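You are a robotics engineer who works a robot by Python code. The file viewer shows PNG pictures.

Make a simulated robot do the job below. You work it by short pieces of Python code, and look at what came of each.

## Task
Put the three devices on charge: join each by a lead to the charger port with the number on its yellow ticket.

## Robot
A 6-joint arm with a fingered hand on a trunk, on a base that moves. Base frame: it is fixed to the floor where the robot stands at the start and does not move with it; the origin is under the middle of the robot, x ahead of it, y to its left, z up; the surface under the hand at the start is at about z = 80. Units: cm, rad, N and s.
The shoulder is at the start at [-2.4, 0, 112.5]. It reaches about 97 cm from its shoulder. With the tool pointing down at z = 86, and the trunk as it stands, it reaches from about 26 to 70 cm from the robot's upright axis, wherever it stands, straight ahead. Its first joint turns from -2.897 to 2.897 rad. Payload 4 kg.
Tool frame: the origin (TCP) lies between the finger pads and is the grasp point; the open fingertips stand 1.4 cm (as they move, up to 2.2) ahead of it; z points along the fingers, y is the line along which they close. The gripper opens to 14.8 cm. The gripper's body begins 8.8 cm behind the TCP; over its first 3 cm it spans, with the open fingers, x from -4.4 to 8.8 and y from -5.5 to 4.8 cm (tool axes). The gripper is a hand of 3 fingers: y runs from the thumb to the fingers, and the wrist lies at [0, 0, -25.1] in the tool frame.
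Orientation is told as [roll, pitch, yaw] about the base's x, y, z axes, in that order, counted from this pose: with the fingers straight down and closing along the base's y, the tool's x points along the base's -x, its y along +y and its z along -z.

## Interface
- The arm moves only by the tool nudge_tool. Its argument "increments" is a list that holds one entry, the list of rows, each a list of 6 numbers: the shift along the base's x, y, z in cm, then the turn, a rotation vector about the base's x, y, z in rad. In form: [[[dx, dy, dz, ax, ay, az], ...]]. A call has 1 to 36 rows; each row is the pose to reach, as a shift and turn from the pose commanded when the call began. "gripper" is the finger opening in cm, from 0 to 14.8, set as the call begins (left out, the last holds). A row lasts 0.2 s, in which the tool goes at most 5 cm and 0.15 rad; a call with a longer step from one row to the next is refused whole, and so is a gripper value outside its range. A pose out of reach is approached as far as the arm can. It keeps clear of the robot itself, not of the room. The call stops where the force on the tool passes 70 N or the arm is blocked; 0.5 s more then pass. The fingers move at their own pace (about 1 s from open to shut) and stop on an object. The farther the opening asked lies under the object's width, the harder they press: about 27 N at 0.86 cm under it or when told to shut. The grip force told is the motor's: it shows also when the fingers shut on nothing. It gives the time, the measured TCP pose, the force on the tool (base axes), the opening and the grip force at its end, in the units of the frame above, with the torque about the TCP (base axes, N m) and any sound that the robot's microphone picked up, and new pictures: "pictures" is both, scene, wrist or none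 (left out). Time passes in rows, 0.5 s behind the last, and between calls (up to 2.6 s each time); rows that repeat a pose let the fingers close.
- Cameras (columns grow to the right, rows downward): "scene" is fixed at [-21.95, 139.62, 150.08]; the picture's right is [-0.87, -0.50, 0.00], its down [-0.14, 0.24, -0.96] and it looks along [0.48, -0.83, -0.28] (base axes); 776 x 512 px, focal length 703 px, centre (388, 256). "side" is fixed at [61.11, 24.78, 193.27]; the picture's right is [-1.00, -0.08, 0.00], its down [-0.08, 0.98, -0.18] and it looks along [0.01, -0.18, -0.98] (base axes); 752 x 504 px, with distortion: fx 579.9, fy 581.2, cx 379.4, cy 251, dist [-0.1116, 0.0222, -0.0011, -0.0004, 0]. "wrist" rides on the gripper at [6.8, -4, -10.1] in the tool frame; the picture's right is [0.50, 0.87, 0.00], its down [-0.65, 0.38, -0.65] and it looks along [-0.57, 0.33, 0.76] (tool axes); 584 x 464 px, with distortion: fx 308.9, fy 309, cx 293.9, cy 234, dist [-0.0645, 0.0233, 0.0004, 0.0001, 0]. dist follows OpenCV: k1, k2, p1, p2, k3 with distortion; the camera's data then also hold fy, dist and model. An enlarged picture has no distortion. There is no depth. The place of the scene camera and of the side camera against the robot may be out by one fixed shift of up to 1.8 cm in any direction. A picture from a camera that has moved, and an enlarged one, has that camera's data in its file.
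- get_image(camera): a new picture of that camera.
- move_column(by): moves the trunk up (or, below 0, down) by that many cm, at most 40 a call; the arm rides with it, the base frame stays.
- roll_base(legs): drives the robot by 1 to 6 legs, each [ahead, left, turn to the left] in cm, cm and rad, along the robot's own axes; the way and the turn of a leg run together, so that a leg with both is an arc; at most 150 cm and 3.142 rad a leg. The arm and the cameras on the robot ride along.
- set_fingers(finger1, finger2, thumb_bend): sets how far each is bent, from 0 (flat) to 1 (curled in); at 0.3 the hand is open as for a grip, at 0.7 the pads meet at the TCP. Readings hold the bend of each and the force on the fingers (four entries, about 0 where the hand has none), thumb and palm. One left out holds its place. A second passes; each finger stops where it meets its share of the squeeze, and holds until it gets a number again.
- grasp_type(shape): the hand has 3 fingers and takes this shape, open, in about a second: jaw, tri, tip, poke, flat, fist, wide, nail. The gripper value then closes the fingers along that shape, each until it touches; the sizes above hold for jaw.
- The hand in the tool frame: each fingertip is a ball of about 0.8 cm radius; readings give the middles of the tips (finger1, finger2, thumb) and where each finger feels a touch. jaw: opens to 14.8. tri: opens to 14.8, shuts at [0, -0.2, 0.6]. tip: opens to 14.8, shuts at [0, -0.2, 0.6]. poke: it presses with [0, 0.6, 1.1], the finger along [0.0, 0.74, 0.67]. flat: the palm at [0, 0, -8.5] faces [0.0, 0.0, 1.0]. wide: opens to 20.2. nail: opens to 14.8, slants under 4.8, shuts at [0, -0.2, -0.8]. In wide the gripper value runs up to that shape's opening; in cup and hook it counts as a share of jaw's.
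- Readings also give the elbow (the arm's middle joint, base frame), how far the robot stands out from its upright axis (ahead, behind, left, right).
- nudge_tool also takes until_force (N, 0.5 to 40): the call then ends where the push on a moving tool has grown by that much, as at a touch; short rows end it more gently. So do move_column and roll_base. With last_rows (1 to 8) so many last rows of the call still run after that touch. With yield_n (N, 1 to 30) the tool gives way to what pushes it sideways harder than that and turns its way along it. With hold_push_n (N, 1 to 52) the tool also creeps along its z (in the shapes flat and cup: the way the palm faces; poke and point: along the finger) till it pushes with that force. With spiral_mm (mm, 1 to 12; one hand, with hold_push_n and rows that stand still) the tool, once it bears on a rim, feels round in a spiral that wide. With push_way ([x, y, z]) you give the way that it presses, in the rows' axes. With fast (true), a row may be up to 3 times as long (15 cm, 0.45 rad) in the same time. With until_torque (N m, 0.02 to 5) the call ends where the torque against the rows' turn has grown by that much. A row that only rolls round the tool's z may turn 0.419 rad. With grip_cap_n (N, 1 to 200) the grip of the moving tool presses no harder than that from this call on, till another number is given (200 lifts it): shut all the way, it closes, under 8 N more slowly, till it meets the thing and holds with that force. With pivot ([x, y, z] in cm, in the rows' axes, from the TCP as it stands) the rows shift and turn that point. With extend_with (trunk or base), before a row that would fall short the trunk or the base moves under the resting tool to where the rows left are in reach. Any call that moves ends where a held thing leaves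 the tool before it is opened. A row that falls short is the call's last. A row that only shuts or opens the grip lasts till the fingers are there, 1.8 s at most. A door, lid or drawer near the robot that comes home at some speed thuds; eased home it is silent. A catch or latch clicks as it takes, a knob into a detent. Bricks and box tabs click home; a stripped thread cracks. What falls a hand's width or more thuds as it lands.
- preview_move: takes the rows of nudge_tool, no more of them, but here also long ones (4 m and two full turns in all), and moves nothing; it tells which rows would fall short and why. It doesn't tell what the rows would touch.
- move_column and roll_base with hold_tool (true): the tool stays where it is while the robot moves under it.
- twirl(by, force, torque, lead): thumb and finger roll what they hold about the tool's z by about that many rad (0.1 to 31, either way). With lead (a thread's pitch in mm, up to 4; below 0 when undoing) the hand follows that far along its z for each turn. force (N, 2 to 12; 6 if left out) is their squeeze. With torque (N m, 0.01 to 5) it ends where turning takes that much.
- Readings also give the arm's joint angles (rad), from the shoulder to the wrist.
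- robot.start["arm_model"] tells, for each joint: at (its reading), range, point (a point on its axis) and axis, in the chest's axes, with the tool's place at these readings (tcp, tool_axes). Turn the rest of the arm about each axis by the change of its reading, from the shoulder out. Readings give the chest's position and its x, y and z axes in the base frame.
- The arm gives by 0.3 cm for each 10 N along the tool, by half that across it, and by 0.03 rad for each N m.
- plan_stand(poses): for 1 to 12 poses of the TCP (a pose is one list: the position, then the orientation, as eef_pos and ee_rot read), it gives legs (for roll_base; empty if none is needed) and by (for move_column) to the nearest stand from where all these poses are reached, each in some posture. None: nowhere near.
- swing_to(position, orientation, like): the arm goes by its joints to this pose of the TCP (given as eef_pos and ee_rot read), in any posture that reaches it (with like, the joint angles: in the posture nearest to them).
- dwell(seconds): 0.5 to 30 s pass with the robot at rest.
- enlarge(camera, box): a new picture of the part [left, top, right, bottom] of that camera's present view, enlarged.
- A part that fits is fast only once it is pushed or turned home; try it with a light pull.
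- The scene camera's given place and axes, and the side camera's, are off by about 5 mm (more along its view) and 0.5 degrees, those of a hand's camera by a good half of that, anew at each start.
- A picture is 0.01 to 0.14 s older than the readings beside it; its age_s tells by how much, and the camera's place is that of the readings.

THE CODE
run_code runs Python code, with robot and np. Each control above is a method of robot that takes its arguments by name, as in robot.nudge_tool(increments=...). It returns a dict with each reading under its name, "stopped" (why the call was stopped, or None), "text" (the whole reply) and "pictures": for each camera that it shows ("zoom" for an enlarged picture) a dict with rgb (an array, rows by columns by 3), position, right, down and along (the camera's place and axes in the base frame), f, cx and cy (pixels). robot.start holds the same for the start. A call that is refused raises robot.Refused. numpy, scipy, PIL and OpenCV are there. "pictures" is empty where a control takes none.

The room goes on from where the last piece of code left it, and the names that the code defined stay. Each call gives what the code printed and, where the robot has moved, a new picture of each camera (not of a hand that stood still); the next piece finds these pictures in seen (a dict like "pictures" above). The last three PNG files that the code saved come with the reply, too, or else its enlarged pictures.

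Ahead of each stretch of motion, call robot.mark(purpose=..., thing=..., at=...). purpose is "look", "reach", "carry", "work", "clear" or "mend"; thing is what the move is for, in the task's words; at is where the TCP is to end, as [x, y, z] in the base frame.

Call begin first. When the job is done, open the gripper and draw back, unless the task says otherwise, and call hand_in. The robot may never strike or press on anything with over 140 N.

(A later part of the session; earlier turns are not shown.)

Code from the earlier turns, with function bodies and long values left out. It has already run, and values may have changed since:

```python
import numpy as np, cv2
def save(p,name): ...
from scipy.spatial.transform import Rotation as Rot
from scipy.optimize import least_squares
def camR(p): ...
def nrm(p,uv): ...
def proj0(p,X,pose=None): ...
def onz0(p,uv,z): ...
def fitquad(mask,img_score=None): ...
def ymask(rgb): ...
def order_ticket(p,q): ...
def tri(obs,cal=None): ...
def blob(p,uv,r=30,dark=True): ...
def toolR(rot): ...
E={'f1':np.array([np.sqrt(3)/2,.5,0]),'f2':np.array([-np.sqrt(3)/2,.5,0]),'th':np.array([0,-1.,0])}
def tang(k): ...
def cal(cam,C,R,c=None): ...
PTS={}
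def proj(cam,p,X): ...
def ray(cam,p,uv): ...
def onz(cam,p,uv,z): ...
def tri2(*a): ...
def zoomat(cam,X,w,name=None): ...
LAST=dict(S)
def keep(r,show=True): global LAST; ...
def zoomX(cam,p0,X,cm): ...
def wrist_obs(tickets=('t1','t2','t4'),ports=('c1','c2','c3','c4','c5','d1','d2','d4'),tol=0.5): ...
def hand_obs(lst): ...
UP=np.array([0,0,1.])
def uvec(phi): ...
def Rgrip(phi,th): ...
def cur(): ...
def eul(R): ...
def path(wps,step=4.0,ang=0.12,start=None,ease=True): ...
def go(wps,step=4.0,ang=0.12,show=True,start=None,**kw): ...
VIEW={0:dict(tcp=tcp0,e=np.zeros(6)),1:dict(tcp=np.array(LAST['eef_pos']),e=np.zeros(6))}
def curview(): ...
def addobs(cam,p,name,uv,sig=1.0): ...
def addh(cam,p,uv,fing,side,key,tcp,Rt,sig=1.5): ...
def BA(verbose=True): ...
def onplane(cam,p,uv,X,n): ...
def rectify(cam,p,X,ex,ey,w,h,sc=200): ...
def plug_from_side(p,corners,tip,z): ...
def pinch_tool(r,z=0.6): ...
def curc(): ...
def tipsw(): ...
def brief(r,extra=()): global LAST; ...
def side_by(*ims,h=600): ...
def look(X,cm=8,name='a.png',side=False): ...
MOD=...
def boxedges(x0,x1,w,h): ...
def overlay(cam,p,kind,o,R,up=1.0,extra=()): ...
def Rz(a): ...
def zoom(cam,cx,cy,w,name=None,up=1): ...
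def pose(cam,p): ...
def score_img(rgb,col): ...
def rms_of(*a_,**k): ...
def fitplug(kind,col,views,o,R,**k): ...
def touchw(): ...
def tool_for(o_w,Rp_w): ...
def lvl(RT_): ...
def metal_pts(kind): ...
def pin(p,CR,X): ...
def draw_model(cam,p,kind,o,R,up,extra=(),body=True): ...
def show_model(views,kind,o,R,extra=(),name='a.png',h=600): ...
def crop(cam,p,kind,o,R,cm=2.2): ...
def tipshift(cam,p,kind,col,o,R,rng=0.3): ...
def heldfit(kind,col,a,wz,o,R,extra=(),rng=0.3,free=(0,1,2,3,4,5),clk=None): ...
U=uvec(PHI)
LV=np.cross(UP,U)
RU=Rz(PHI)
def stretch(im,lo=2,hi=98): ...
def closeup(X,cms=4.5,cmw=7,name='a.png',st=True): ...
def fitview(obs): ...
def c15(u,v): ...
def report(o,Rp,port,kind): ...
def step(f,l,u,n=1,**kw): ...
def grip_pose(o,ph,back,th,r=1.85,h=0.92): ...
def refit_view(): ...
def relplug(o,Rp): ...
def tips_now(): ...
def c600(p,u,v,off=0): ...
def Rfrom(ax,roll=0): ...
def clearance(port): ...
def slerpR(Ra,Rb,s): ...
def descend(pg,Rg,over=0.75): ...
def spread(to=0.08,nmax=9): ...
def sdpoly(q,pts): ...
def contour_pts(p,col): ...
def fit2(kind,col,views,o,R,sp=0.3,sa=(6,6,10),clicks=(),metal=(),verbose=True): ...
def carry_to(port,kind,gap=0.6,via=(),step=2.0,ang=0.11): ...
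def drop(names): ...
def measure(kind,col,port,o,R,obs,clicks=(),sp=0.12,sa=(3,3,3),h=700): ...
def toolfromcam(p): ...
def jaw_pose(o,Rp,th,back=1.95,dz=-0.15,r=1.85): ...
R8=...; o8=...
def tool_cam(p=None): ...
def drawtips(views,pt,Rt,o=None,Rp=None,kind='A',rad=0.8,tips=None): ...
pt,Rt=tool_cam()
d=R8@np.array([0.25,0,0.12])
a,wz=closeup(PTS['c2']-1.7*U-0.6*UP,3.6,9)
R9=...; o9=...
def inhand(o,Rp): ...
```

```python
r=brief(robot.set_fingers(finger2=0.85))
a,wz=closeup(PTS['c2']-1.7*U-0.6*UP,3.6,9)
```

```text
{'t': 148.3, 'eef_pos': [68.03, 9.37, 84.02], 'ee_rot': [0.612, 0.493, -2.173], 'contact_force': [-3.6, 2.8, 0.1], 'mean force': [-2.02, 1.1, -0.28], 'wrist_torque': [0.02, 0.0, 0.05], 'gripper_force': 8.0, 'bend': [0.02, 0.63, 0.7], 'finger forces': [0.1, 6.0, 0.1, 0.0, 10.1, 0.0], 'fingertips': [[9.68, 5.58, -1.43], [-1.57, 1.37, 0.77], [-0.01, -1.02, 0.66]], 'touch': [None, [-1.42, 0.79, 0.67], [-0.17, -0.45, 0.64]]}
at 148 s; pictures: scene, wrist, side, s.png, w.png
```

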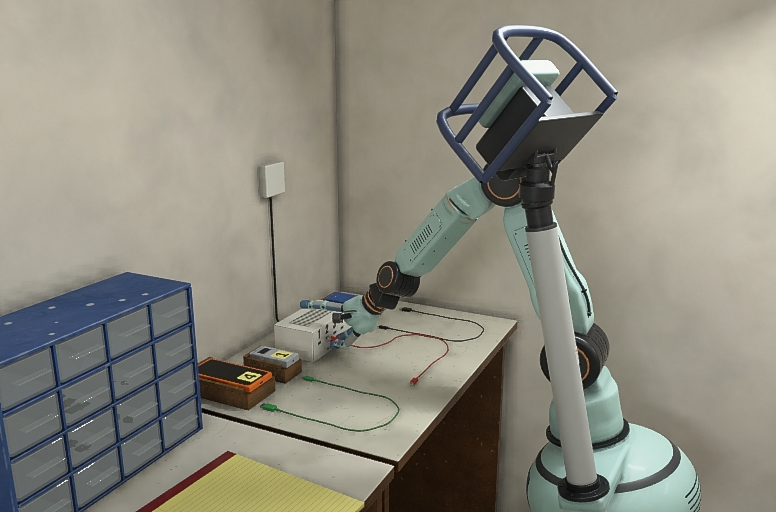

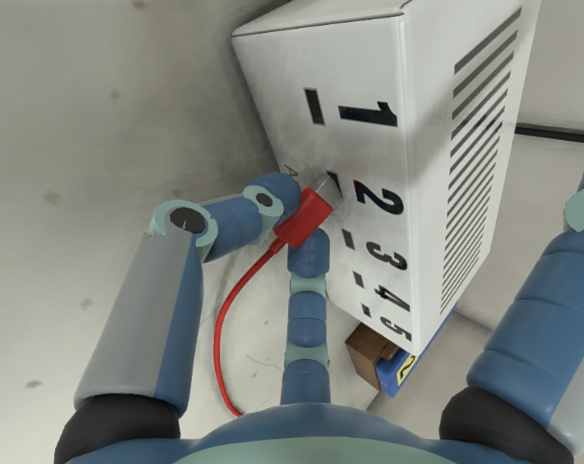

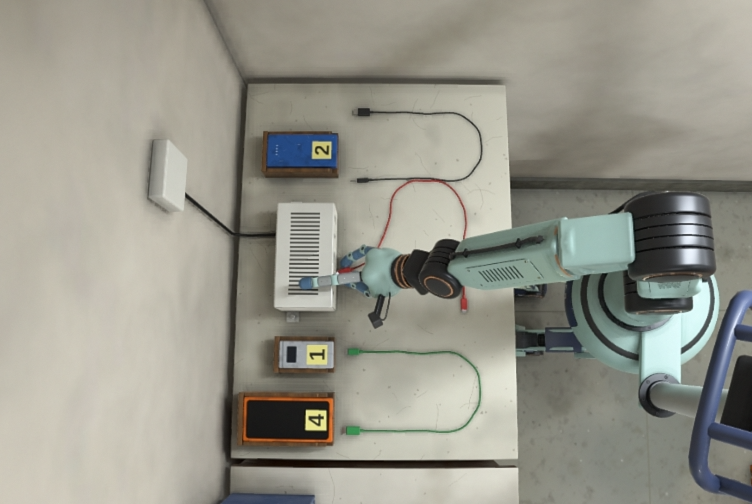

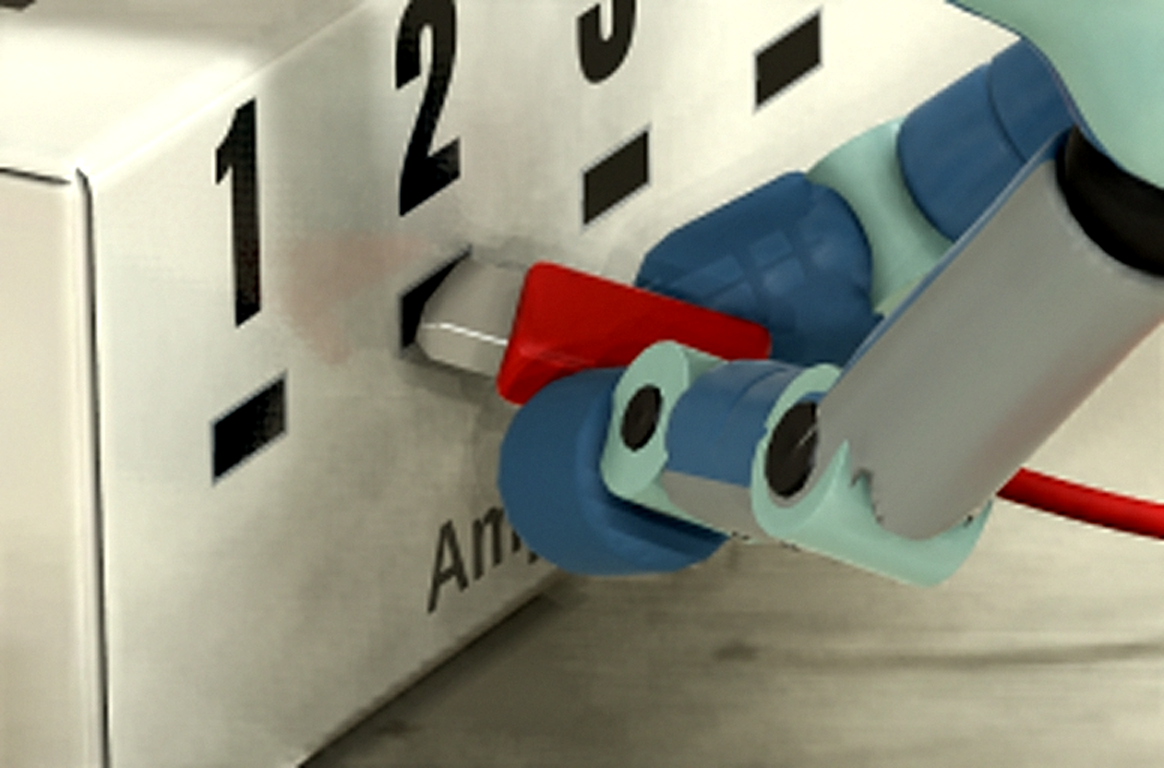

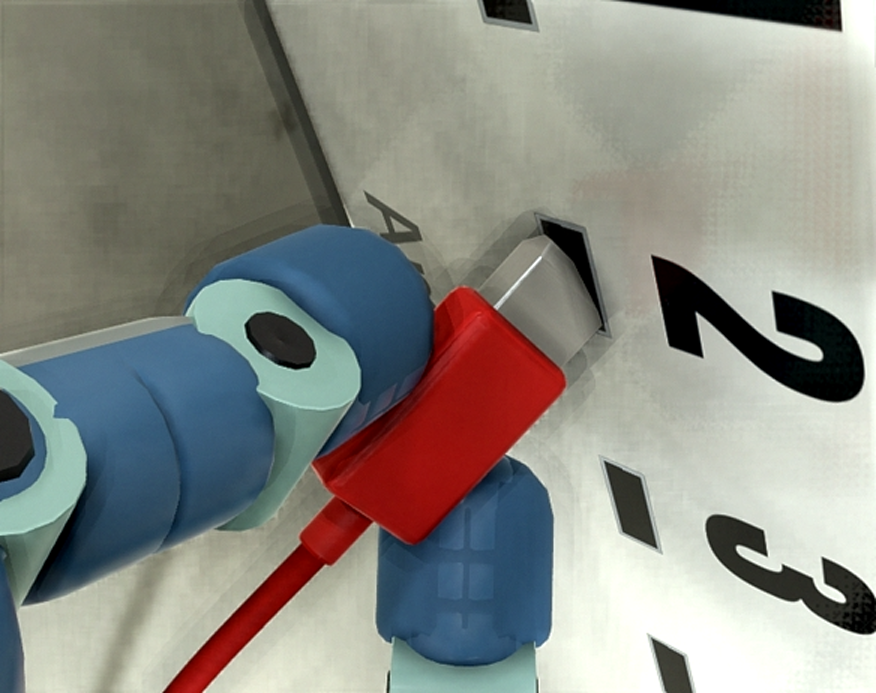

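```python
o10,R10=measure('A','red','c2',o9+[0,-0.1,0.03],Rz(0.1)@R9,[(wz,PTS['c3'],c15(631,504.5)),(wz,PTS['c2'],c15(572.5,275))],clicks=[('wrist',wz,(-3.3,0,0),c15(317,549))],sa=(6,6,6),sp=0.2)
inhand(o10,R10)
p_,R_=tool_cam(); oT=R_.T@(o10-p_); RT=R_.T@R10
clearance('c2')
```

```text
view e [ 0.107  0.014  0.061  0.    -0.    -0.   ] res [-0.003 -0.002  0.005  0.   ]
plug o [69.287  9.328 83.899] rpy [-13.4 -18.4  30.9] sd [0.02 0.03 0.04] [2.4 1.4 1.1] n,rms [(43, 0.005), (41, 0.01)] clk [-0. -0.]
tip rel. port (ahead,left,up) [0.062 0.067 0.01 ] angles rel [-13.4 -18.4  26.6]
tips [[8.72, -1.44, 6.1], [-1.82, -1.32, -0.07], [-1.03, 1.43, -0.11]]
touch [[-1.86, -0.71, -0.08], [-1.04, 0.85, 0.0]]
hand rel [ -4.3 -21.1 -12.4]
tool at home [-1.031  0.496  0.751] z axis [ 0.334 -0.15  -0.931] [ 0.253  0.28  -2.737]
f1tip [ 8.751 -1.46   6.078]; f1tip12 [ 8.147 -1.377  5.15 ]; f1tip26 [ 6.947 -1.152  4.146]; thj2 [-3.555  6.275  2.779]; thj3 [-2.399  4.349  1.14 ]; f2j2 [-5.945 -2.695  4.122]; f2j3 [-3.881 -1.861  1.718]; cam [ 0.831  7.956 11.066]; would fall short: row 1 (row 1: the arm can't take that pose from this posture; short by 1.5 cm and 0.559 rad; another posture of the arm reaches the last pose; with extend_with the robot looks for a place from which the rows are in reach)
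fingertips at the last pose, as now bent (base frame): [[78.8, 8.8, 90.4], [68.2, 8.1, 84.2], [68.8, 10.8, 84.3]]
at 148 s; pictures: scene, wrist, side, a.png
```

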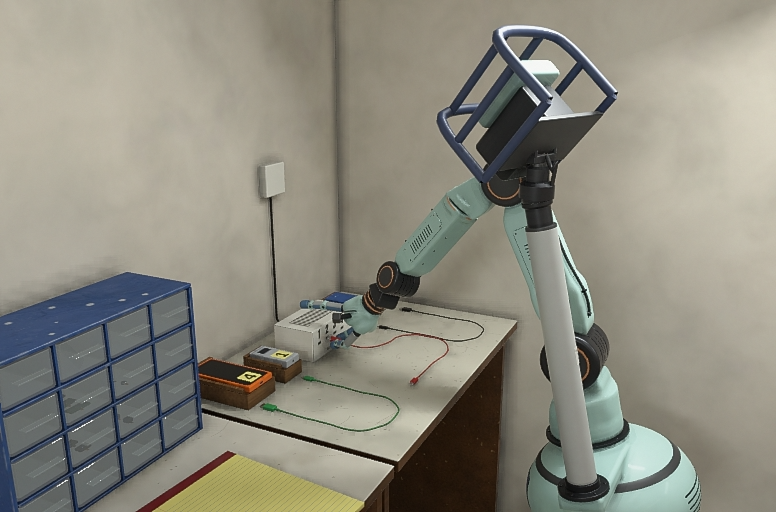

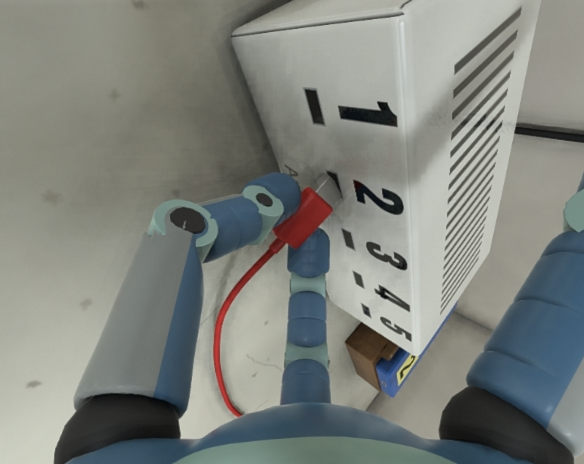

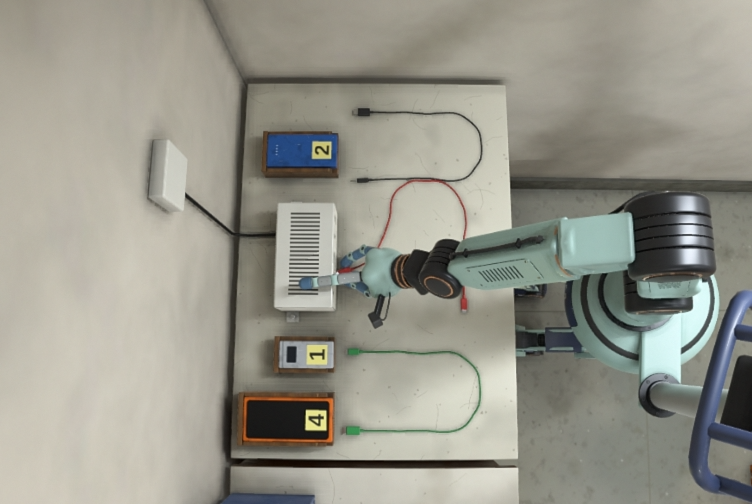

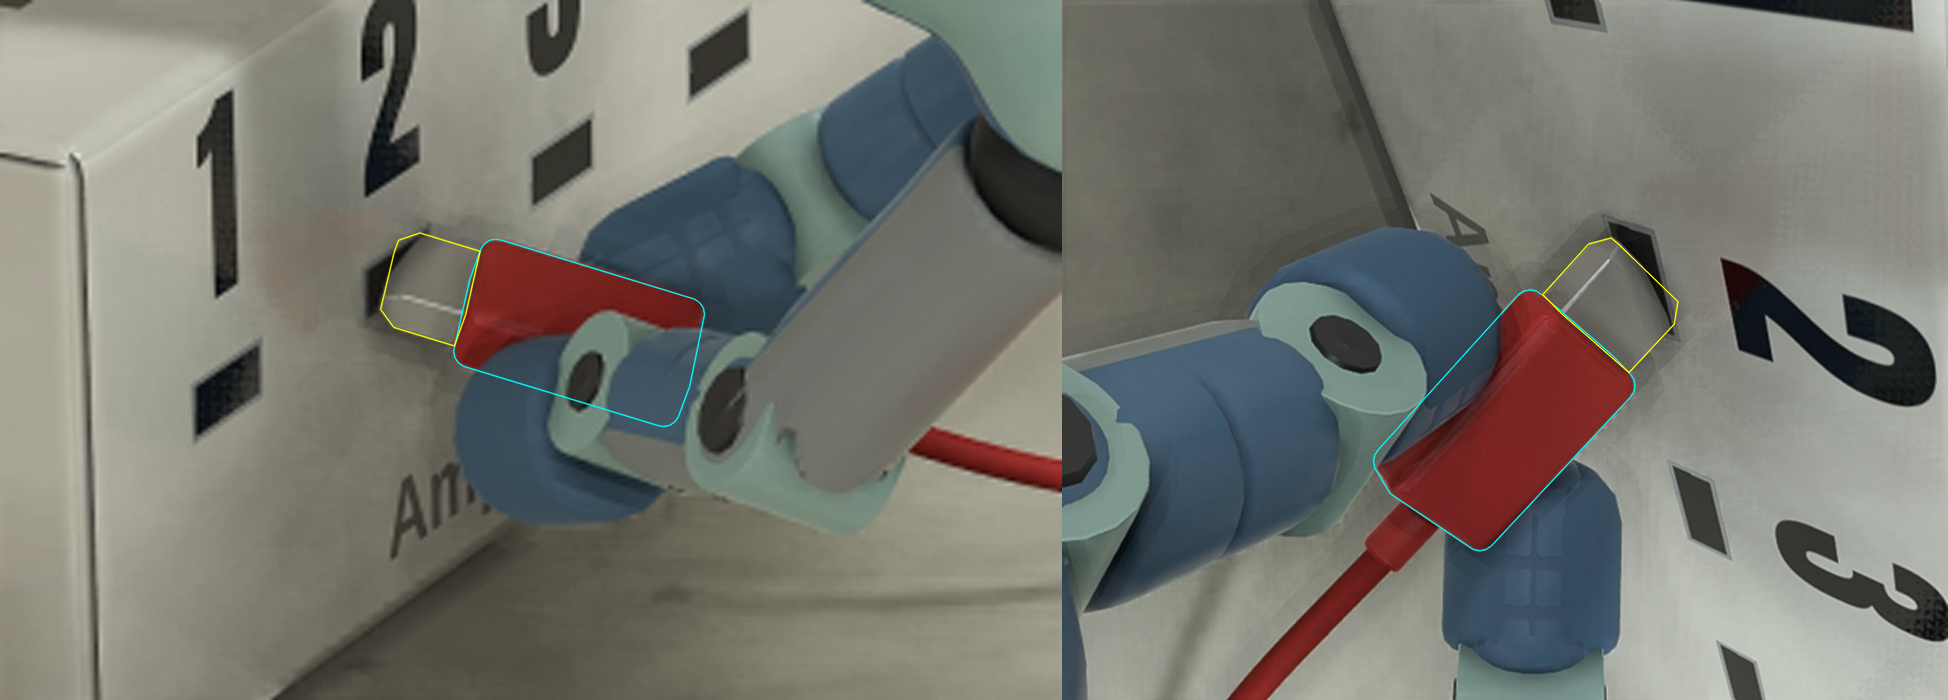

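```python
AM=robot.start['arm_model']
def FK(q):
    p=np.array(AM['tcp'],float); R=np.array(AM['tool_axes'],float).T
    for i in range(6,-1,-1):
        ax=np.array(AM['axis'][i],float)
        if np.linalg.norm(ax)<0.5: continue
        D=Rot.from_rotvec(ax/np.linalg.norm(ax)*(q[i]-AM['at'][i])).as_matrix(); c=np.array(AM['point'][i],float)
        p=c+D@(p-c); R=D@R
    CA=np.array(LAST['chest axes'],float).T
    u,_,vt=np.linalg.svd(CA@R)
    return np.array(LAST['chest position'])+CA@p,u@vt
def IK(p,R,q0):
    idx=[0,1,3,4,5,6]
    def res(x):
        q=np.zeros(7); q[idx]=x; pp,RR=FK(q); return np.r_[pp-p,Rot.from_matrix(RR@R.T).as_rotvec()*20,(x-np.array(q0)[idx])*1e-3]
    s=least_squares(res,np.array(q0,float)[idx]); q=np.zeros(7); q[idx]=s.x; return q
q0=np.array(LAST['joint angles']); pf,Rf=FK(q0); pc,Rc=cur(); print(q0,pf-pc,Rot.from_matrix(Rf@Rc.T).as_rotvec())
pt,Rt_=tool_for(PTS['c2']-1.5*U,RU)
for g in ([0,0.15,0,1.9,0,0.5,1.2],[0,0.15,0,1.9,2.8,-0.5,-1.8]):
    print(IK(pt,Rt_,g))
p_,R_=tool_cam()
q=q0.copy()
for s in np.linspace(0.1,1,10):
    q=IK(p_+(pt-p_)*s,slerpR(R_,Rt_,s),q); print(round(s,1),q)
```

```text
[-0.068  0.086  0.     2.154  0.585 -0.106  0.213] [-0.084  0.073 -0.071] [0.003 0.002 0.   ]
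[-0.143  0.169  0.     1.799 -0.342  0.639  1.577]
[-0.143  0.169  0.     1.798  2.8   -0.639 -1.565]
0.1 [-0.082  0.082  0.     2.125  1.374 -0.092 -0.53 ]
0.2 [-0.095  0.084  0.     2.094  1.984 -0.127 -1.093]
0.3 [-0.106  0.089  0.     2.062  2.284 -0.184 -1.347]
0.4 [-0.116  0.095  0.     2.028  2.445 -0.248 -1.464]
0.5 [-0.124  0.103  0.     1.993  2.547 -0.313 -1.522]
0.6 [-0.13   0.113  0.     1.956  2.62  -0.379 -1.552]
0.7 [-0.135  0.125  0.     1.918  2.677 -0.445 -1.567]
0.8 [-0.139  0.139  0.     1.879  2.724 -0.51  -1.572]
0.9 [-0.141  0.153  0.     1.839  2.764 -0.575 -1.57 ]
1.0 [-0.143  0.169  0.     1.798  2.8   -0.639 -1.565]
at 148 s; pictures: none, as the robot has not moved
```

```python
def jpath(q0,q1,XT,Xs):
    """wrist joints linear from q0 to q1 while the tool point XT follows Xs[(s,X)]; rows relative to FK(q0)"""
    pf,Rf=FK(q0); rows=[]; q=q0.copy()
    for s,dX in Xs:
        qq=q0+(q1-q0)*s
        def res(x):
            qq[[0,1,3]]=x; p,R=FK(qq); return p+R@XT-(pf+Rf@XT+dX)
        x=least_squares(res,q[[0,1,3]]).x; qq[[0,1,3]]=x; q=qq.copy(); p,R=FK(q)
        rows.append([float(v) for v in np.r_[p-pf,Rot.from_matrix(R@Rf.T).as_rotvec()]])
    return rows,q
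p_,R_=tool_cam(); tipT=oT+RT@[0.9,0,0]; tip0=p_+R_@tipT
pf,Rf=FK(q0)
q1=IK(pf+(pt-p_),Rt_@R_.T@Rf,[0,0.15,0,1.9,0,0.5,1.2])
dend=PTS['c2']-0.6*U-tip0
Xs=[(0,-0.3*U-0.08*UP),(0.02,-0.7*U-0.1*UP)]+[(s,-0.9*U) for s in (0.07,0.14,0.22,0.32,0.43,0.55,0.67,0.78,0.88)]+[(0.95,dend-0.15*U),(1,dend)]
rows,q=jpath(q0,q1,tipT,Xs); print(q,np.round(np.array(rows),2)[[0,3,-1]])
pv=robot.preview_move(increments=[rows])['text']; print(pv)
if 'every row' in pv:
    robot.mark(purpose='mend',thing='red lead: turn the big plug square before port 2',at=list(pt))
    r=brief(robot.nudge_tool(increments=[rows]),('joint angles',))
    a,wz=closeup(PTS['c2']-1.2*U,3.6,7)
```

```text
[-0.142  0.172  0.     1.8   -0.338  0.634  1.576] [[-0.3  -0.02 -0.07 -0.    0.   -0.  ]
 [-0.91 -0.    0.09  0.08  0.06 -0.03]
 [-0.51  0.7   0.77  0.12  0.38 -0.42]]
every row is in reach
fingertips at the last pose, as now bent (base frame): [[77.3, 8.6, 90.2], [66.8, 8.0, 84.1], [67.4, 10.7, 84.1]]
{'t': 151.4, 'eef_pos': [67.47, 9.98, 84.97], 'ee_rot': [0.253, 0.282, -2.736], 'contact_force': [-0.4, 0.1, -0.1], 'wrist_torque': [-0.02, -0.03, 0.0], 'gripper_force': 6.5, 'bend': [0.02, 0.61, 0.71], 'finger forces': [0.0, 6.8, 0.0, 0.1, 6.9, 0.0], 'fingertips': [[9.68, 5.58, -1.43], [-1.81, 1.53, 0.84], [0.11, -0.59, 0.47]], 'touch': [None, [-1.55, 1.0, 0.65], [-0.29, -0.14, 0.52]], 'joint angles': [-0.141, 0.173, 0.0, 1.794, -0.342, 0.635, 1.576]}
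at 151 s; pictures: scene, wrist, side, s.png, w.png
```

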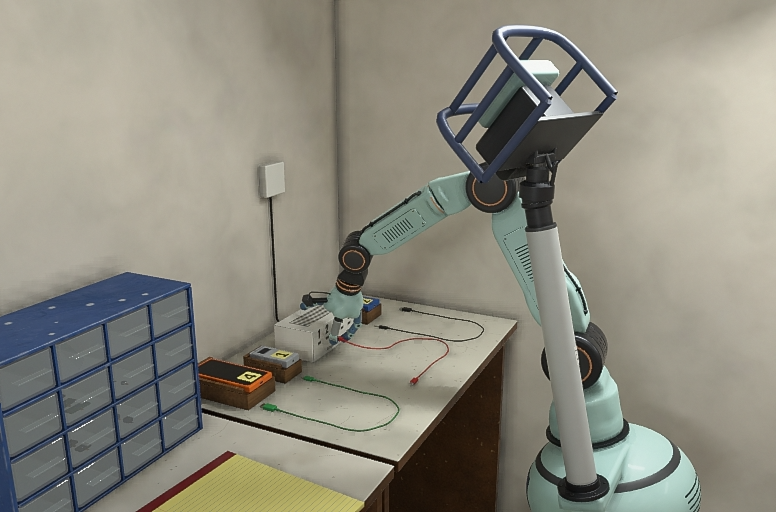

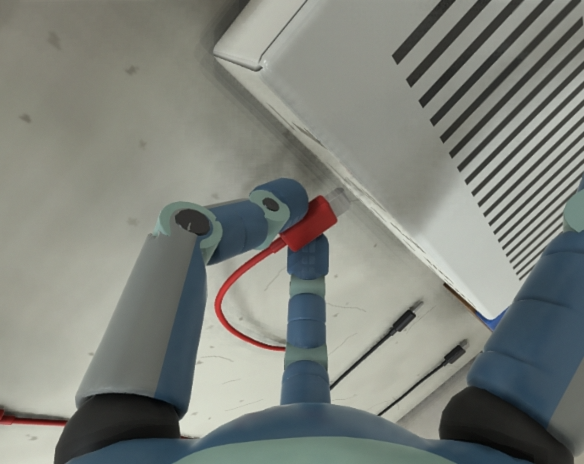

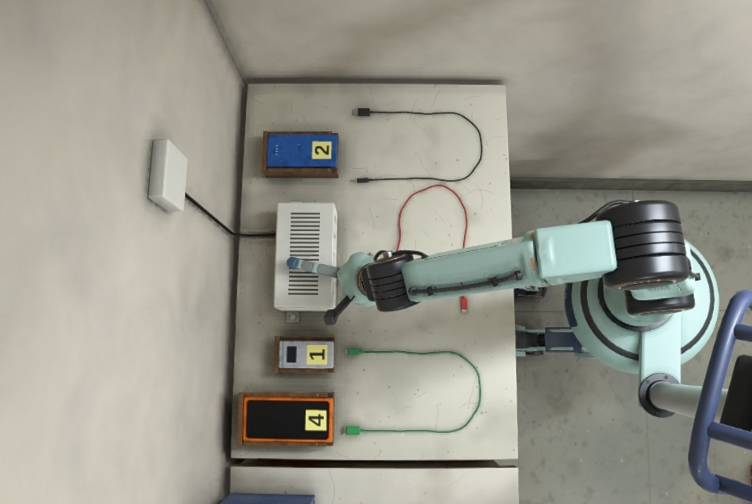

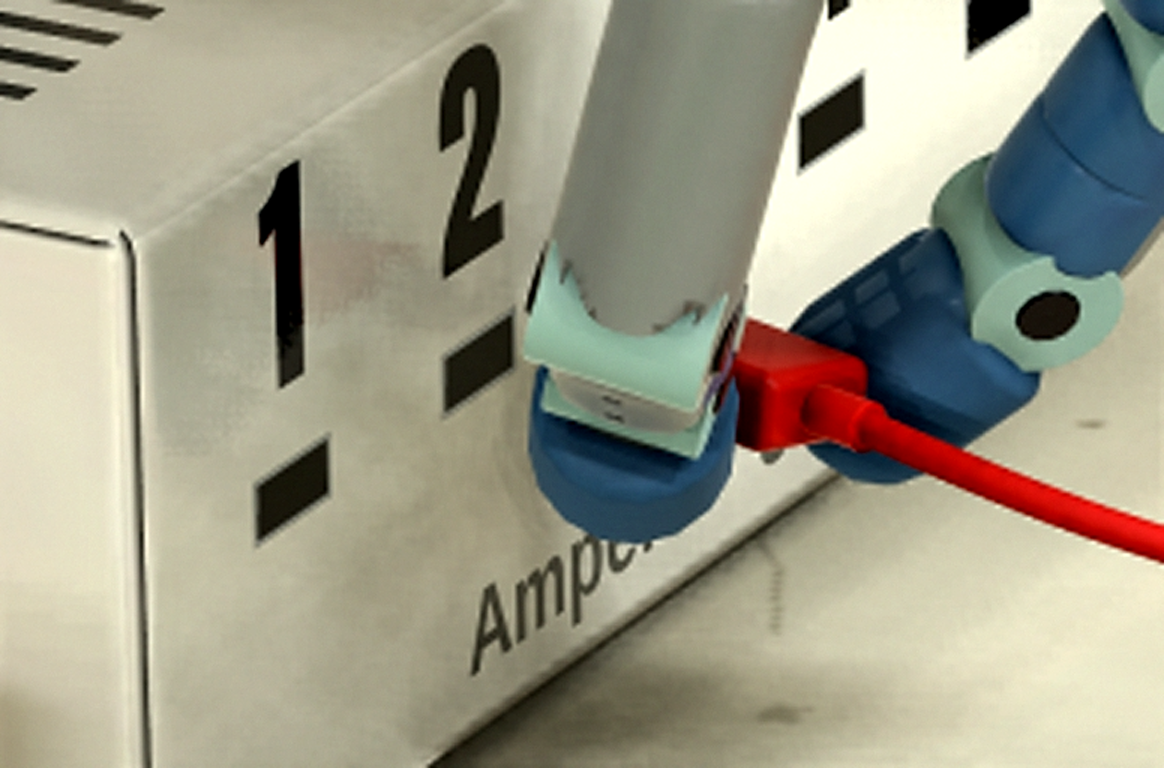

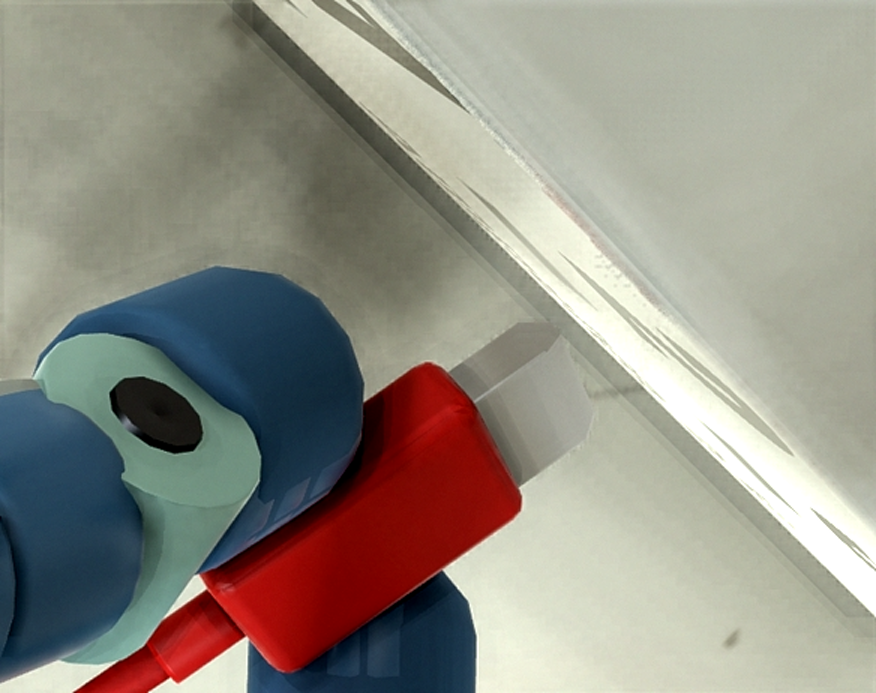

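```python
k=curview(); VIEW[k]['e']=np.array([0.12,0,0.04,0,0,0])
o11,R11=fit2('A','red',[('scene',a),('wrist',wz)],PTS['c2']-1.6*U-0.6*LV,RU@Rz(-0.25),sp=0.4,sa=(8,8,12),clicks=[('wrist',wz,(-3.3,0,0),c15(162,660)),('scene',a,(-3.3,0,0),c15(872,427))])
report(o11,R11,'c2','A'); show_model([('scene',a),('wrist',wz)],'A',o11,R11,h=700); inhand(o11,R11)
```

```text
plug o [68.699  8.771 84.343] rpy [11.2 -0.4 -9.7] sd [0.01 0.03 0.03] [1.7 1.  1. ] n,rms [(32, 0.011), (55, 0.005)] clk [ 0.    0.01 -0.01  0.01]
tip rel. port (ahead,left,up) [-0.456 -1.045  0.176] angles rel [ 11.2  -0.4 -14. ]
tips [[8.74, 2.59, 5.56], [-1.63, -1.28, -0.0], [-1.21, 1.57, -0.19]]
touch [[-1.74, -0.67, 0.0], [-1.31, 0.98, -0.13]]
hand rel [-16.2 -20.    5.9]
at 151 s; pictures: a.png
```

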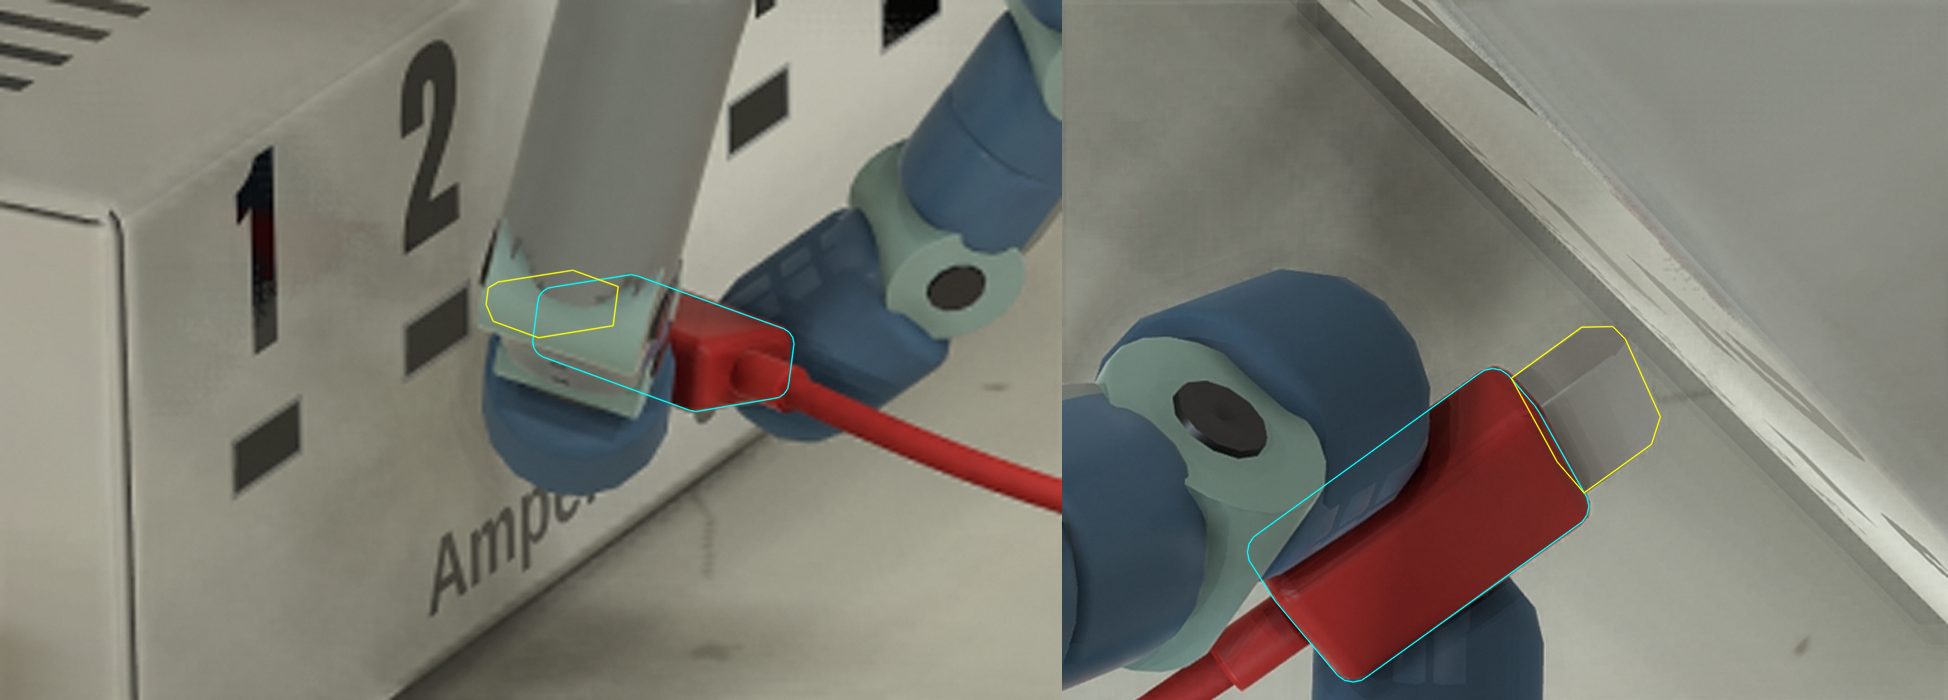

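```python
def align(o,Rp,port,kind,gap,stepc=0.5,ang=0.07,back=0.0,**kw):
    global oT,RT
    p_,R_=tool_cam(); oT=R_.T@(o-p_); RT=R_.T@Rp; l=MOD[kind]['l']
    tipT=oT+RT@[l,0,0]; tip0=p_+R_@tipT; tip1=PTS[port]-gap*U; R1=RU@RT.T
    n=int(max(np.ceil(np.linalg.norm(tip1-tip0)/stepc),np.ceil(Rot.from_matrix(R1@R_.T).magnitude()/ang),1))
    rows=[]; q=np.array(LAST['joint angles']); pf,Rf=FK(q)
    for i in range(1,n+1):
        s=i/n; s=(s*s*(3-2*s)+s)/2 if n>2 else s
        R=slerpR(R_,R1,s); p=tip0+(tip1-tip0)*s-back*np.sin(np.pi*s)*U-R@tipT
        rows.append([float(v) for v in np.r_[p-p_,Rot.from_matrix(R@R_.T).as_rotvec()]])
        q=IK(pf+p-p_,R@R_.T@Rf,q)
    print('n',n,'q end',q,'f1 tip',(p+R@np.array(LAST['fingertips'][0])-PTS[port])@RU)
    return rows
rows=align(o11,R11,'c2','A',0.45,back=0.15)
pv=robot.preview_move(increments=[rows])['text']; print(pv)
if 'every row' in pv:
    r=brief(robot.nudge_tool(increments=[rows]),('joint angles',))
    a,wz=closeup(PTS['c2']-1.2*U,3.6,7)
```

```text
n 5 q end [-0.211  0.177  0.     1.827 -0.579  0.647  1.536] f1 tip [7.391 2.588 5.563]
every row is in reach
fingertips at the last pose, as now bent (base frame): [[77.0, 12.7, 89.6], [66.8, 8.2, 84.1], [67.0, 11.0, 83.8]]
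{'t': 152.9, 'eef_pos': [67.07, 10.57, 84.44], 'ee_rot': [0.414, 0.168, -2.458], 'contact_force': [-1.2, -0.5, -1.2], 'wrist_torque': [0.01, -0.01, 0.03], 'gripper_force': 7.0, 'bend': [0.02, 0.61, 0.71], 'finger forces': [0.1, 6.8, 0.0, 0.0, 6.8, 0.0], 'fingertips': [[9.68, 5.58, -1.43], [-1.81, 1.53, 0.84], [0.11, -0.59, 0.47]], 'touch': [None, [-1.49, 0.99, 0.7], [-0.32, -0.08, 0.56]], 'joint angles': [-0.213, 0.178, 0.0, 1.827, -0.578, 0.649, 1.539]}
at 153 s; pictures: scene, wrist, side, s.png, w.png
```

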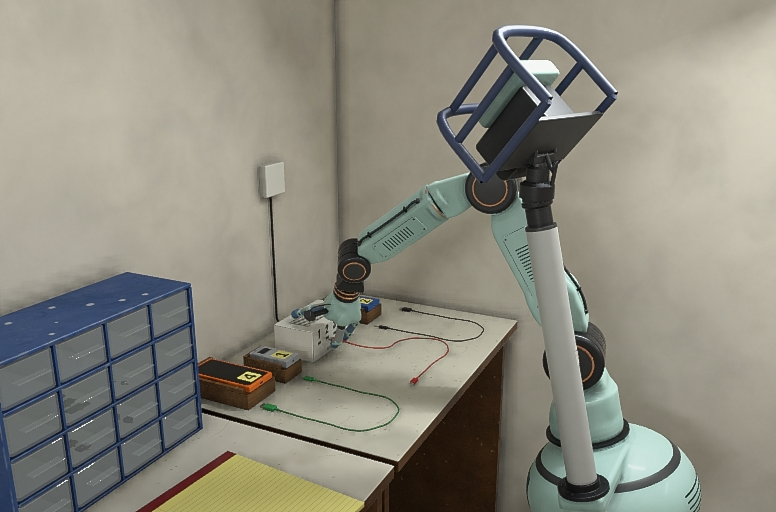

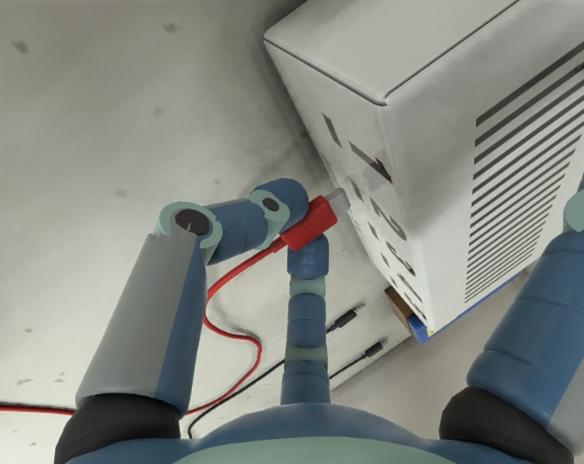

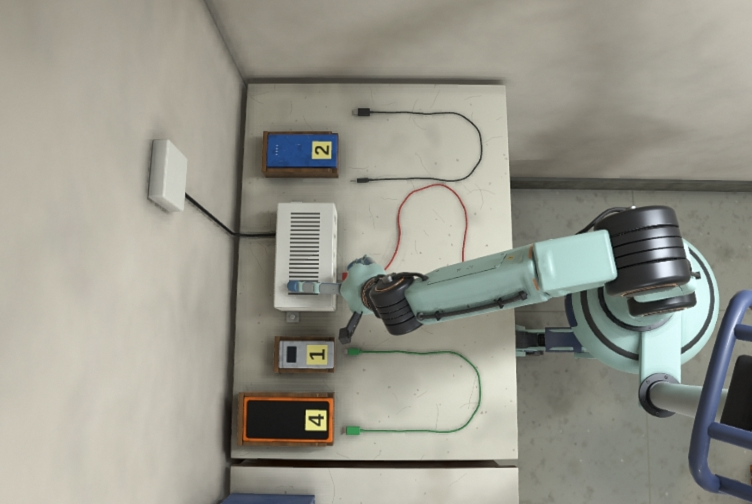

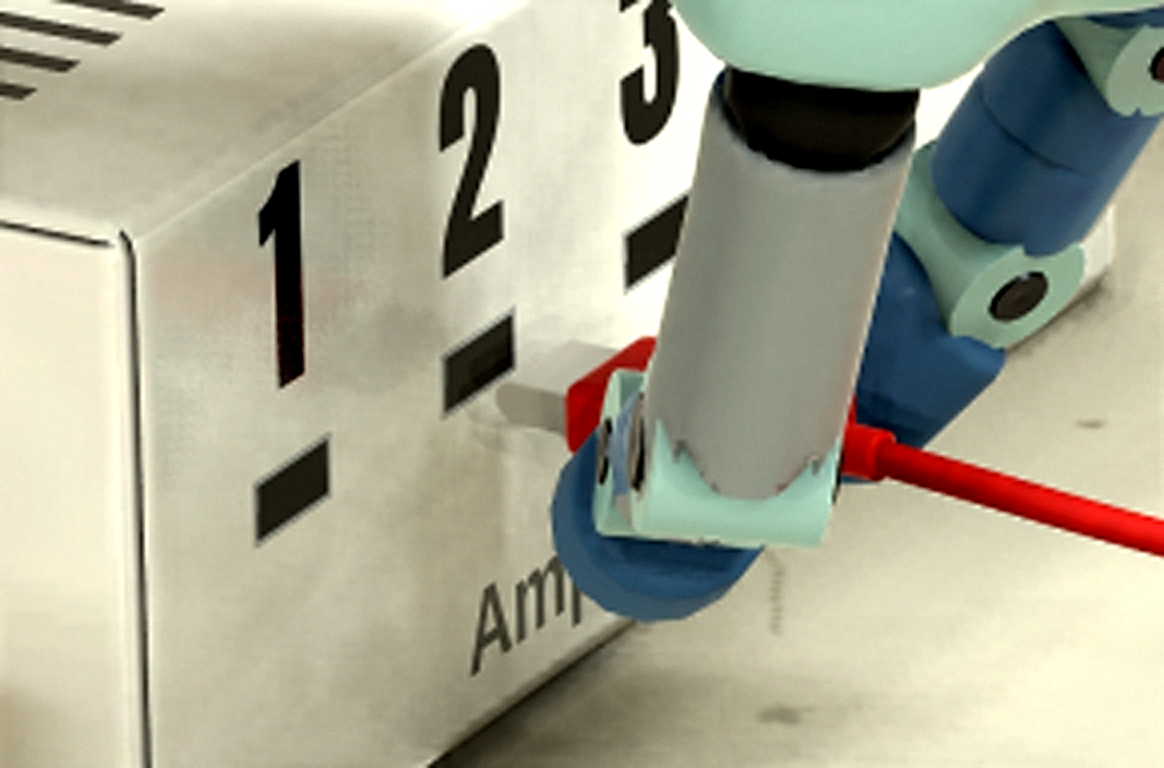

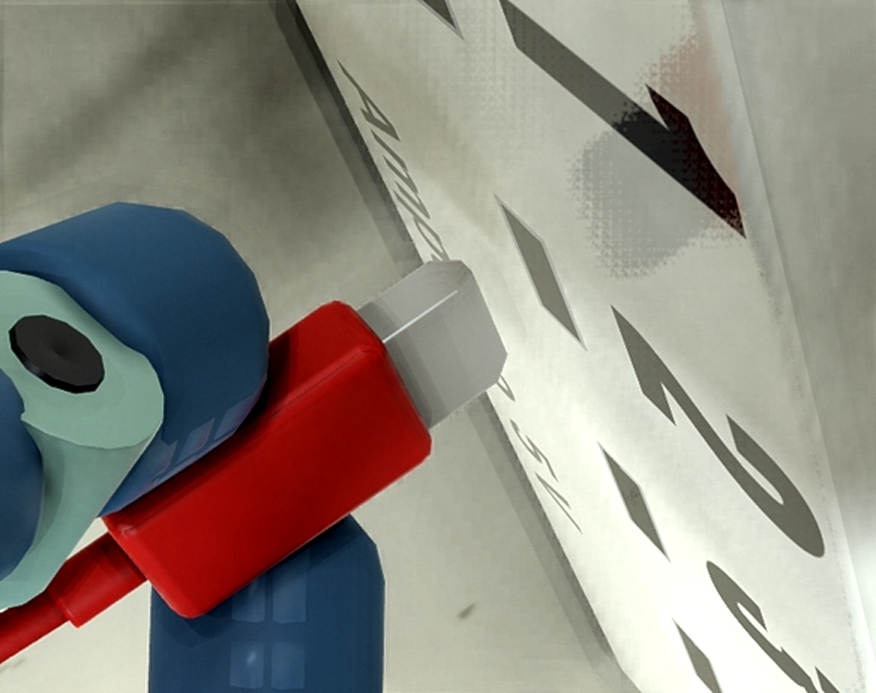

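```python
o12,R12=measure('A','red','c2',PTS['c2']-1.35*U,RU,[(wz,PTS['c2'],c15(540.5,272)),(wz,PTS['c3'],c15(633,501))],clicks=[('scene',a,(-3.3,0,0),c15(884,455))],sa=(3,3,3),sp=0.2)
inhand(o12,R12)
```

```text
view e [ 0.129  0.032  0.025 -0.    -0.     0.   ] res [ 0.001 -0.002  0.002  0.   ]
plug o [68.515  9.605 84.121] rpy [ 0.2 -0.1  2.9] sd [0.02 0.05 0.04] [2.1 0.8 0.9] n,rms [(13, 0.018), (56, 0.005)] clk [ 0. -0.]
tip rel. port (ahead,left,up) [-0.551 -0.002 -0.05 ] angles rel [ 0.2 -0.1 -1.4]
tips [[8.72, 2.8, 5.51], [-1.58, -1.3, -0.03], [-1.22, 1.55, -0.23]]
touch [[-1.64, -0.66, -0.07], [-1.28, 0.89, -0.18]]
hand rel [-16.3 -19.9   7.2]
at 153 s; pictures: a.png
```

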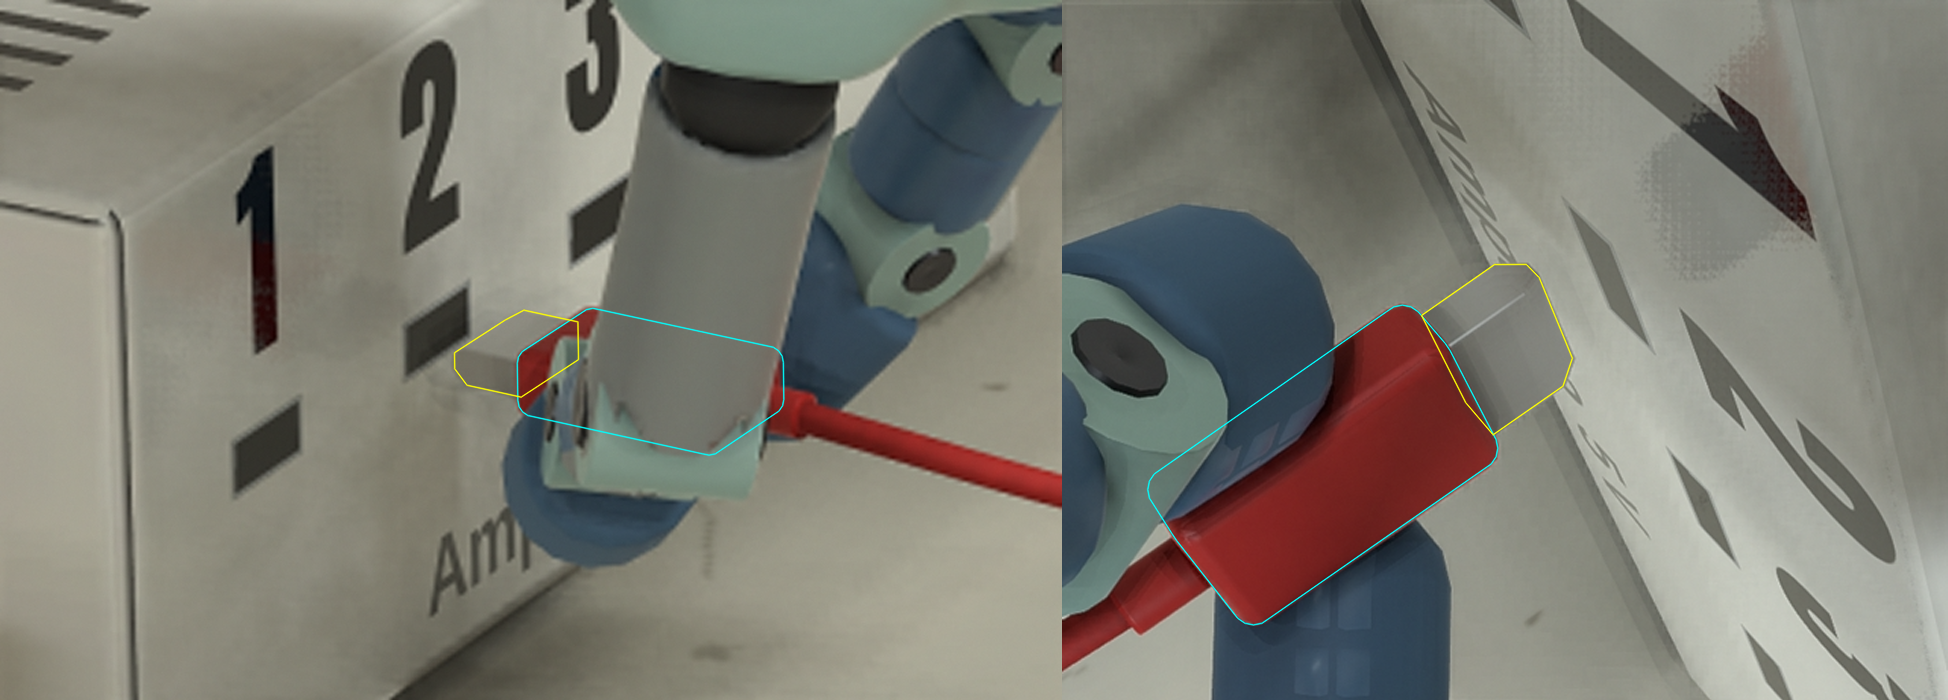

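```python
robot.mark(purpose='work',thing='red lead: push the big plug into charger port 2',at=list(np.array(LAST['eef_pos'])+1.5*U))
rows=[list(f*U+0.06*UP)+[0,0,0] for f in (0.25,0.45,0.6,0.75,0.9,1.05,1.05,1.05)]
r=brief(robot.nudge_tool(increments=[rows],until_force=8))
a,wz=closeup(PTS['c2']-1.2*U,3.6,7)
```

```text
{'t': 154.6, 'eef_pos': [67.96, 10.69, 84.57], 'ee_rot': [0.415, 0.166, -2.461], 'contact_force': [-2.6, 0.2, -0.3], 'mean force': [-3.24, 0.44, -0.29], 'wrist_torque': [0.05, 0.01, 0.0], 'gripper_force': 6.5, 'bend': [0.02, 0.61, 0.71], 'finger forces': [0.1, 6.3, 0.0, 0.1, 6.8, 0.0], 'fingertips': [[9.68, 5.58, -1.43], [-1.8, 1.38, 0.74], [0.11, -0.59, 0.47]], 'touch': [None, [-1.59, 0.92, 0.69], [-0.33, -0.19, 0.67]]}
at 155 s; pictures: scene, wrist, side, s.png, w.png
```

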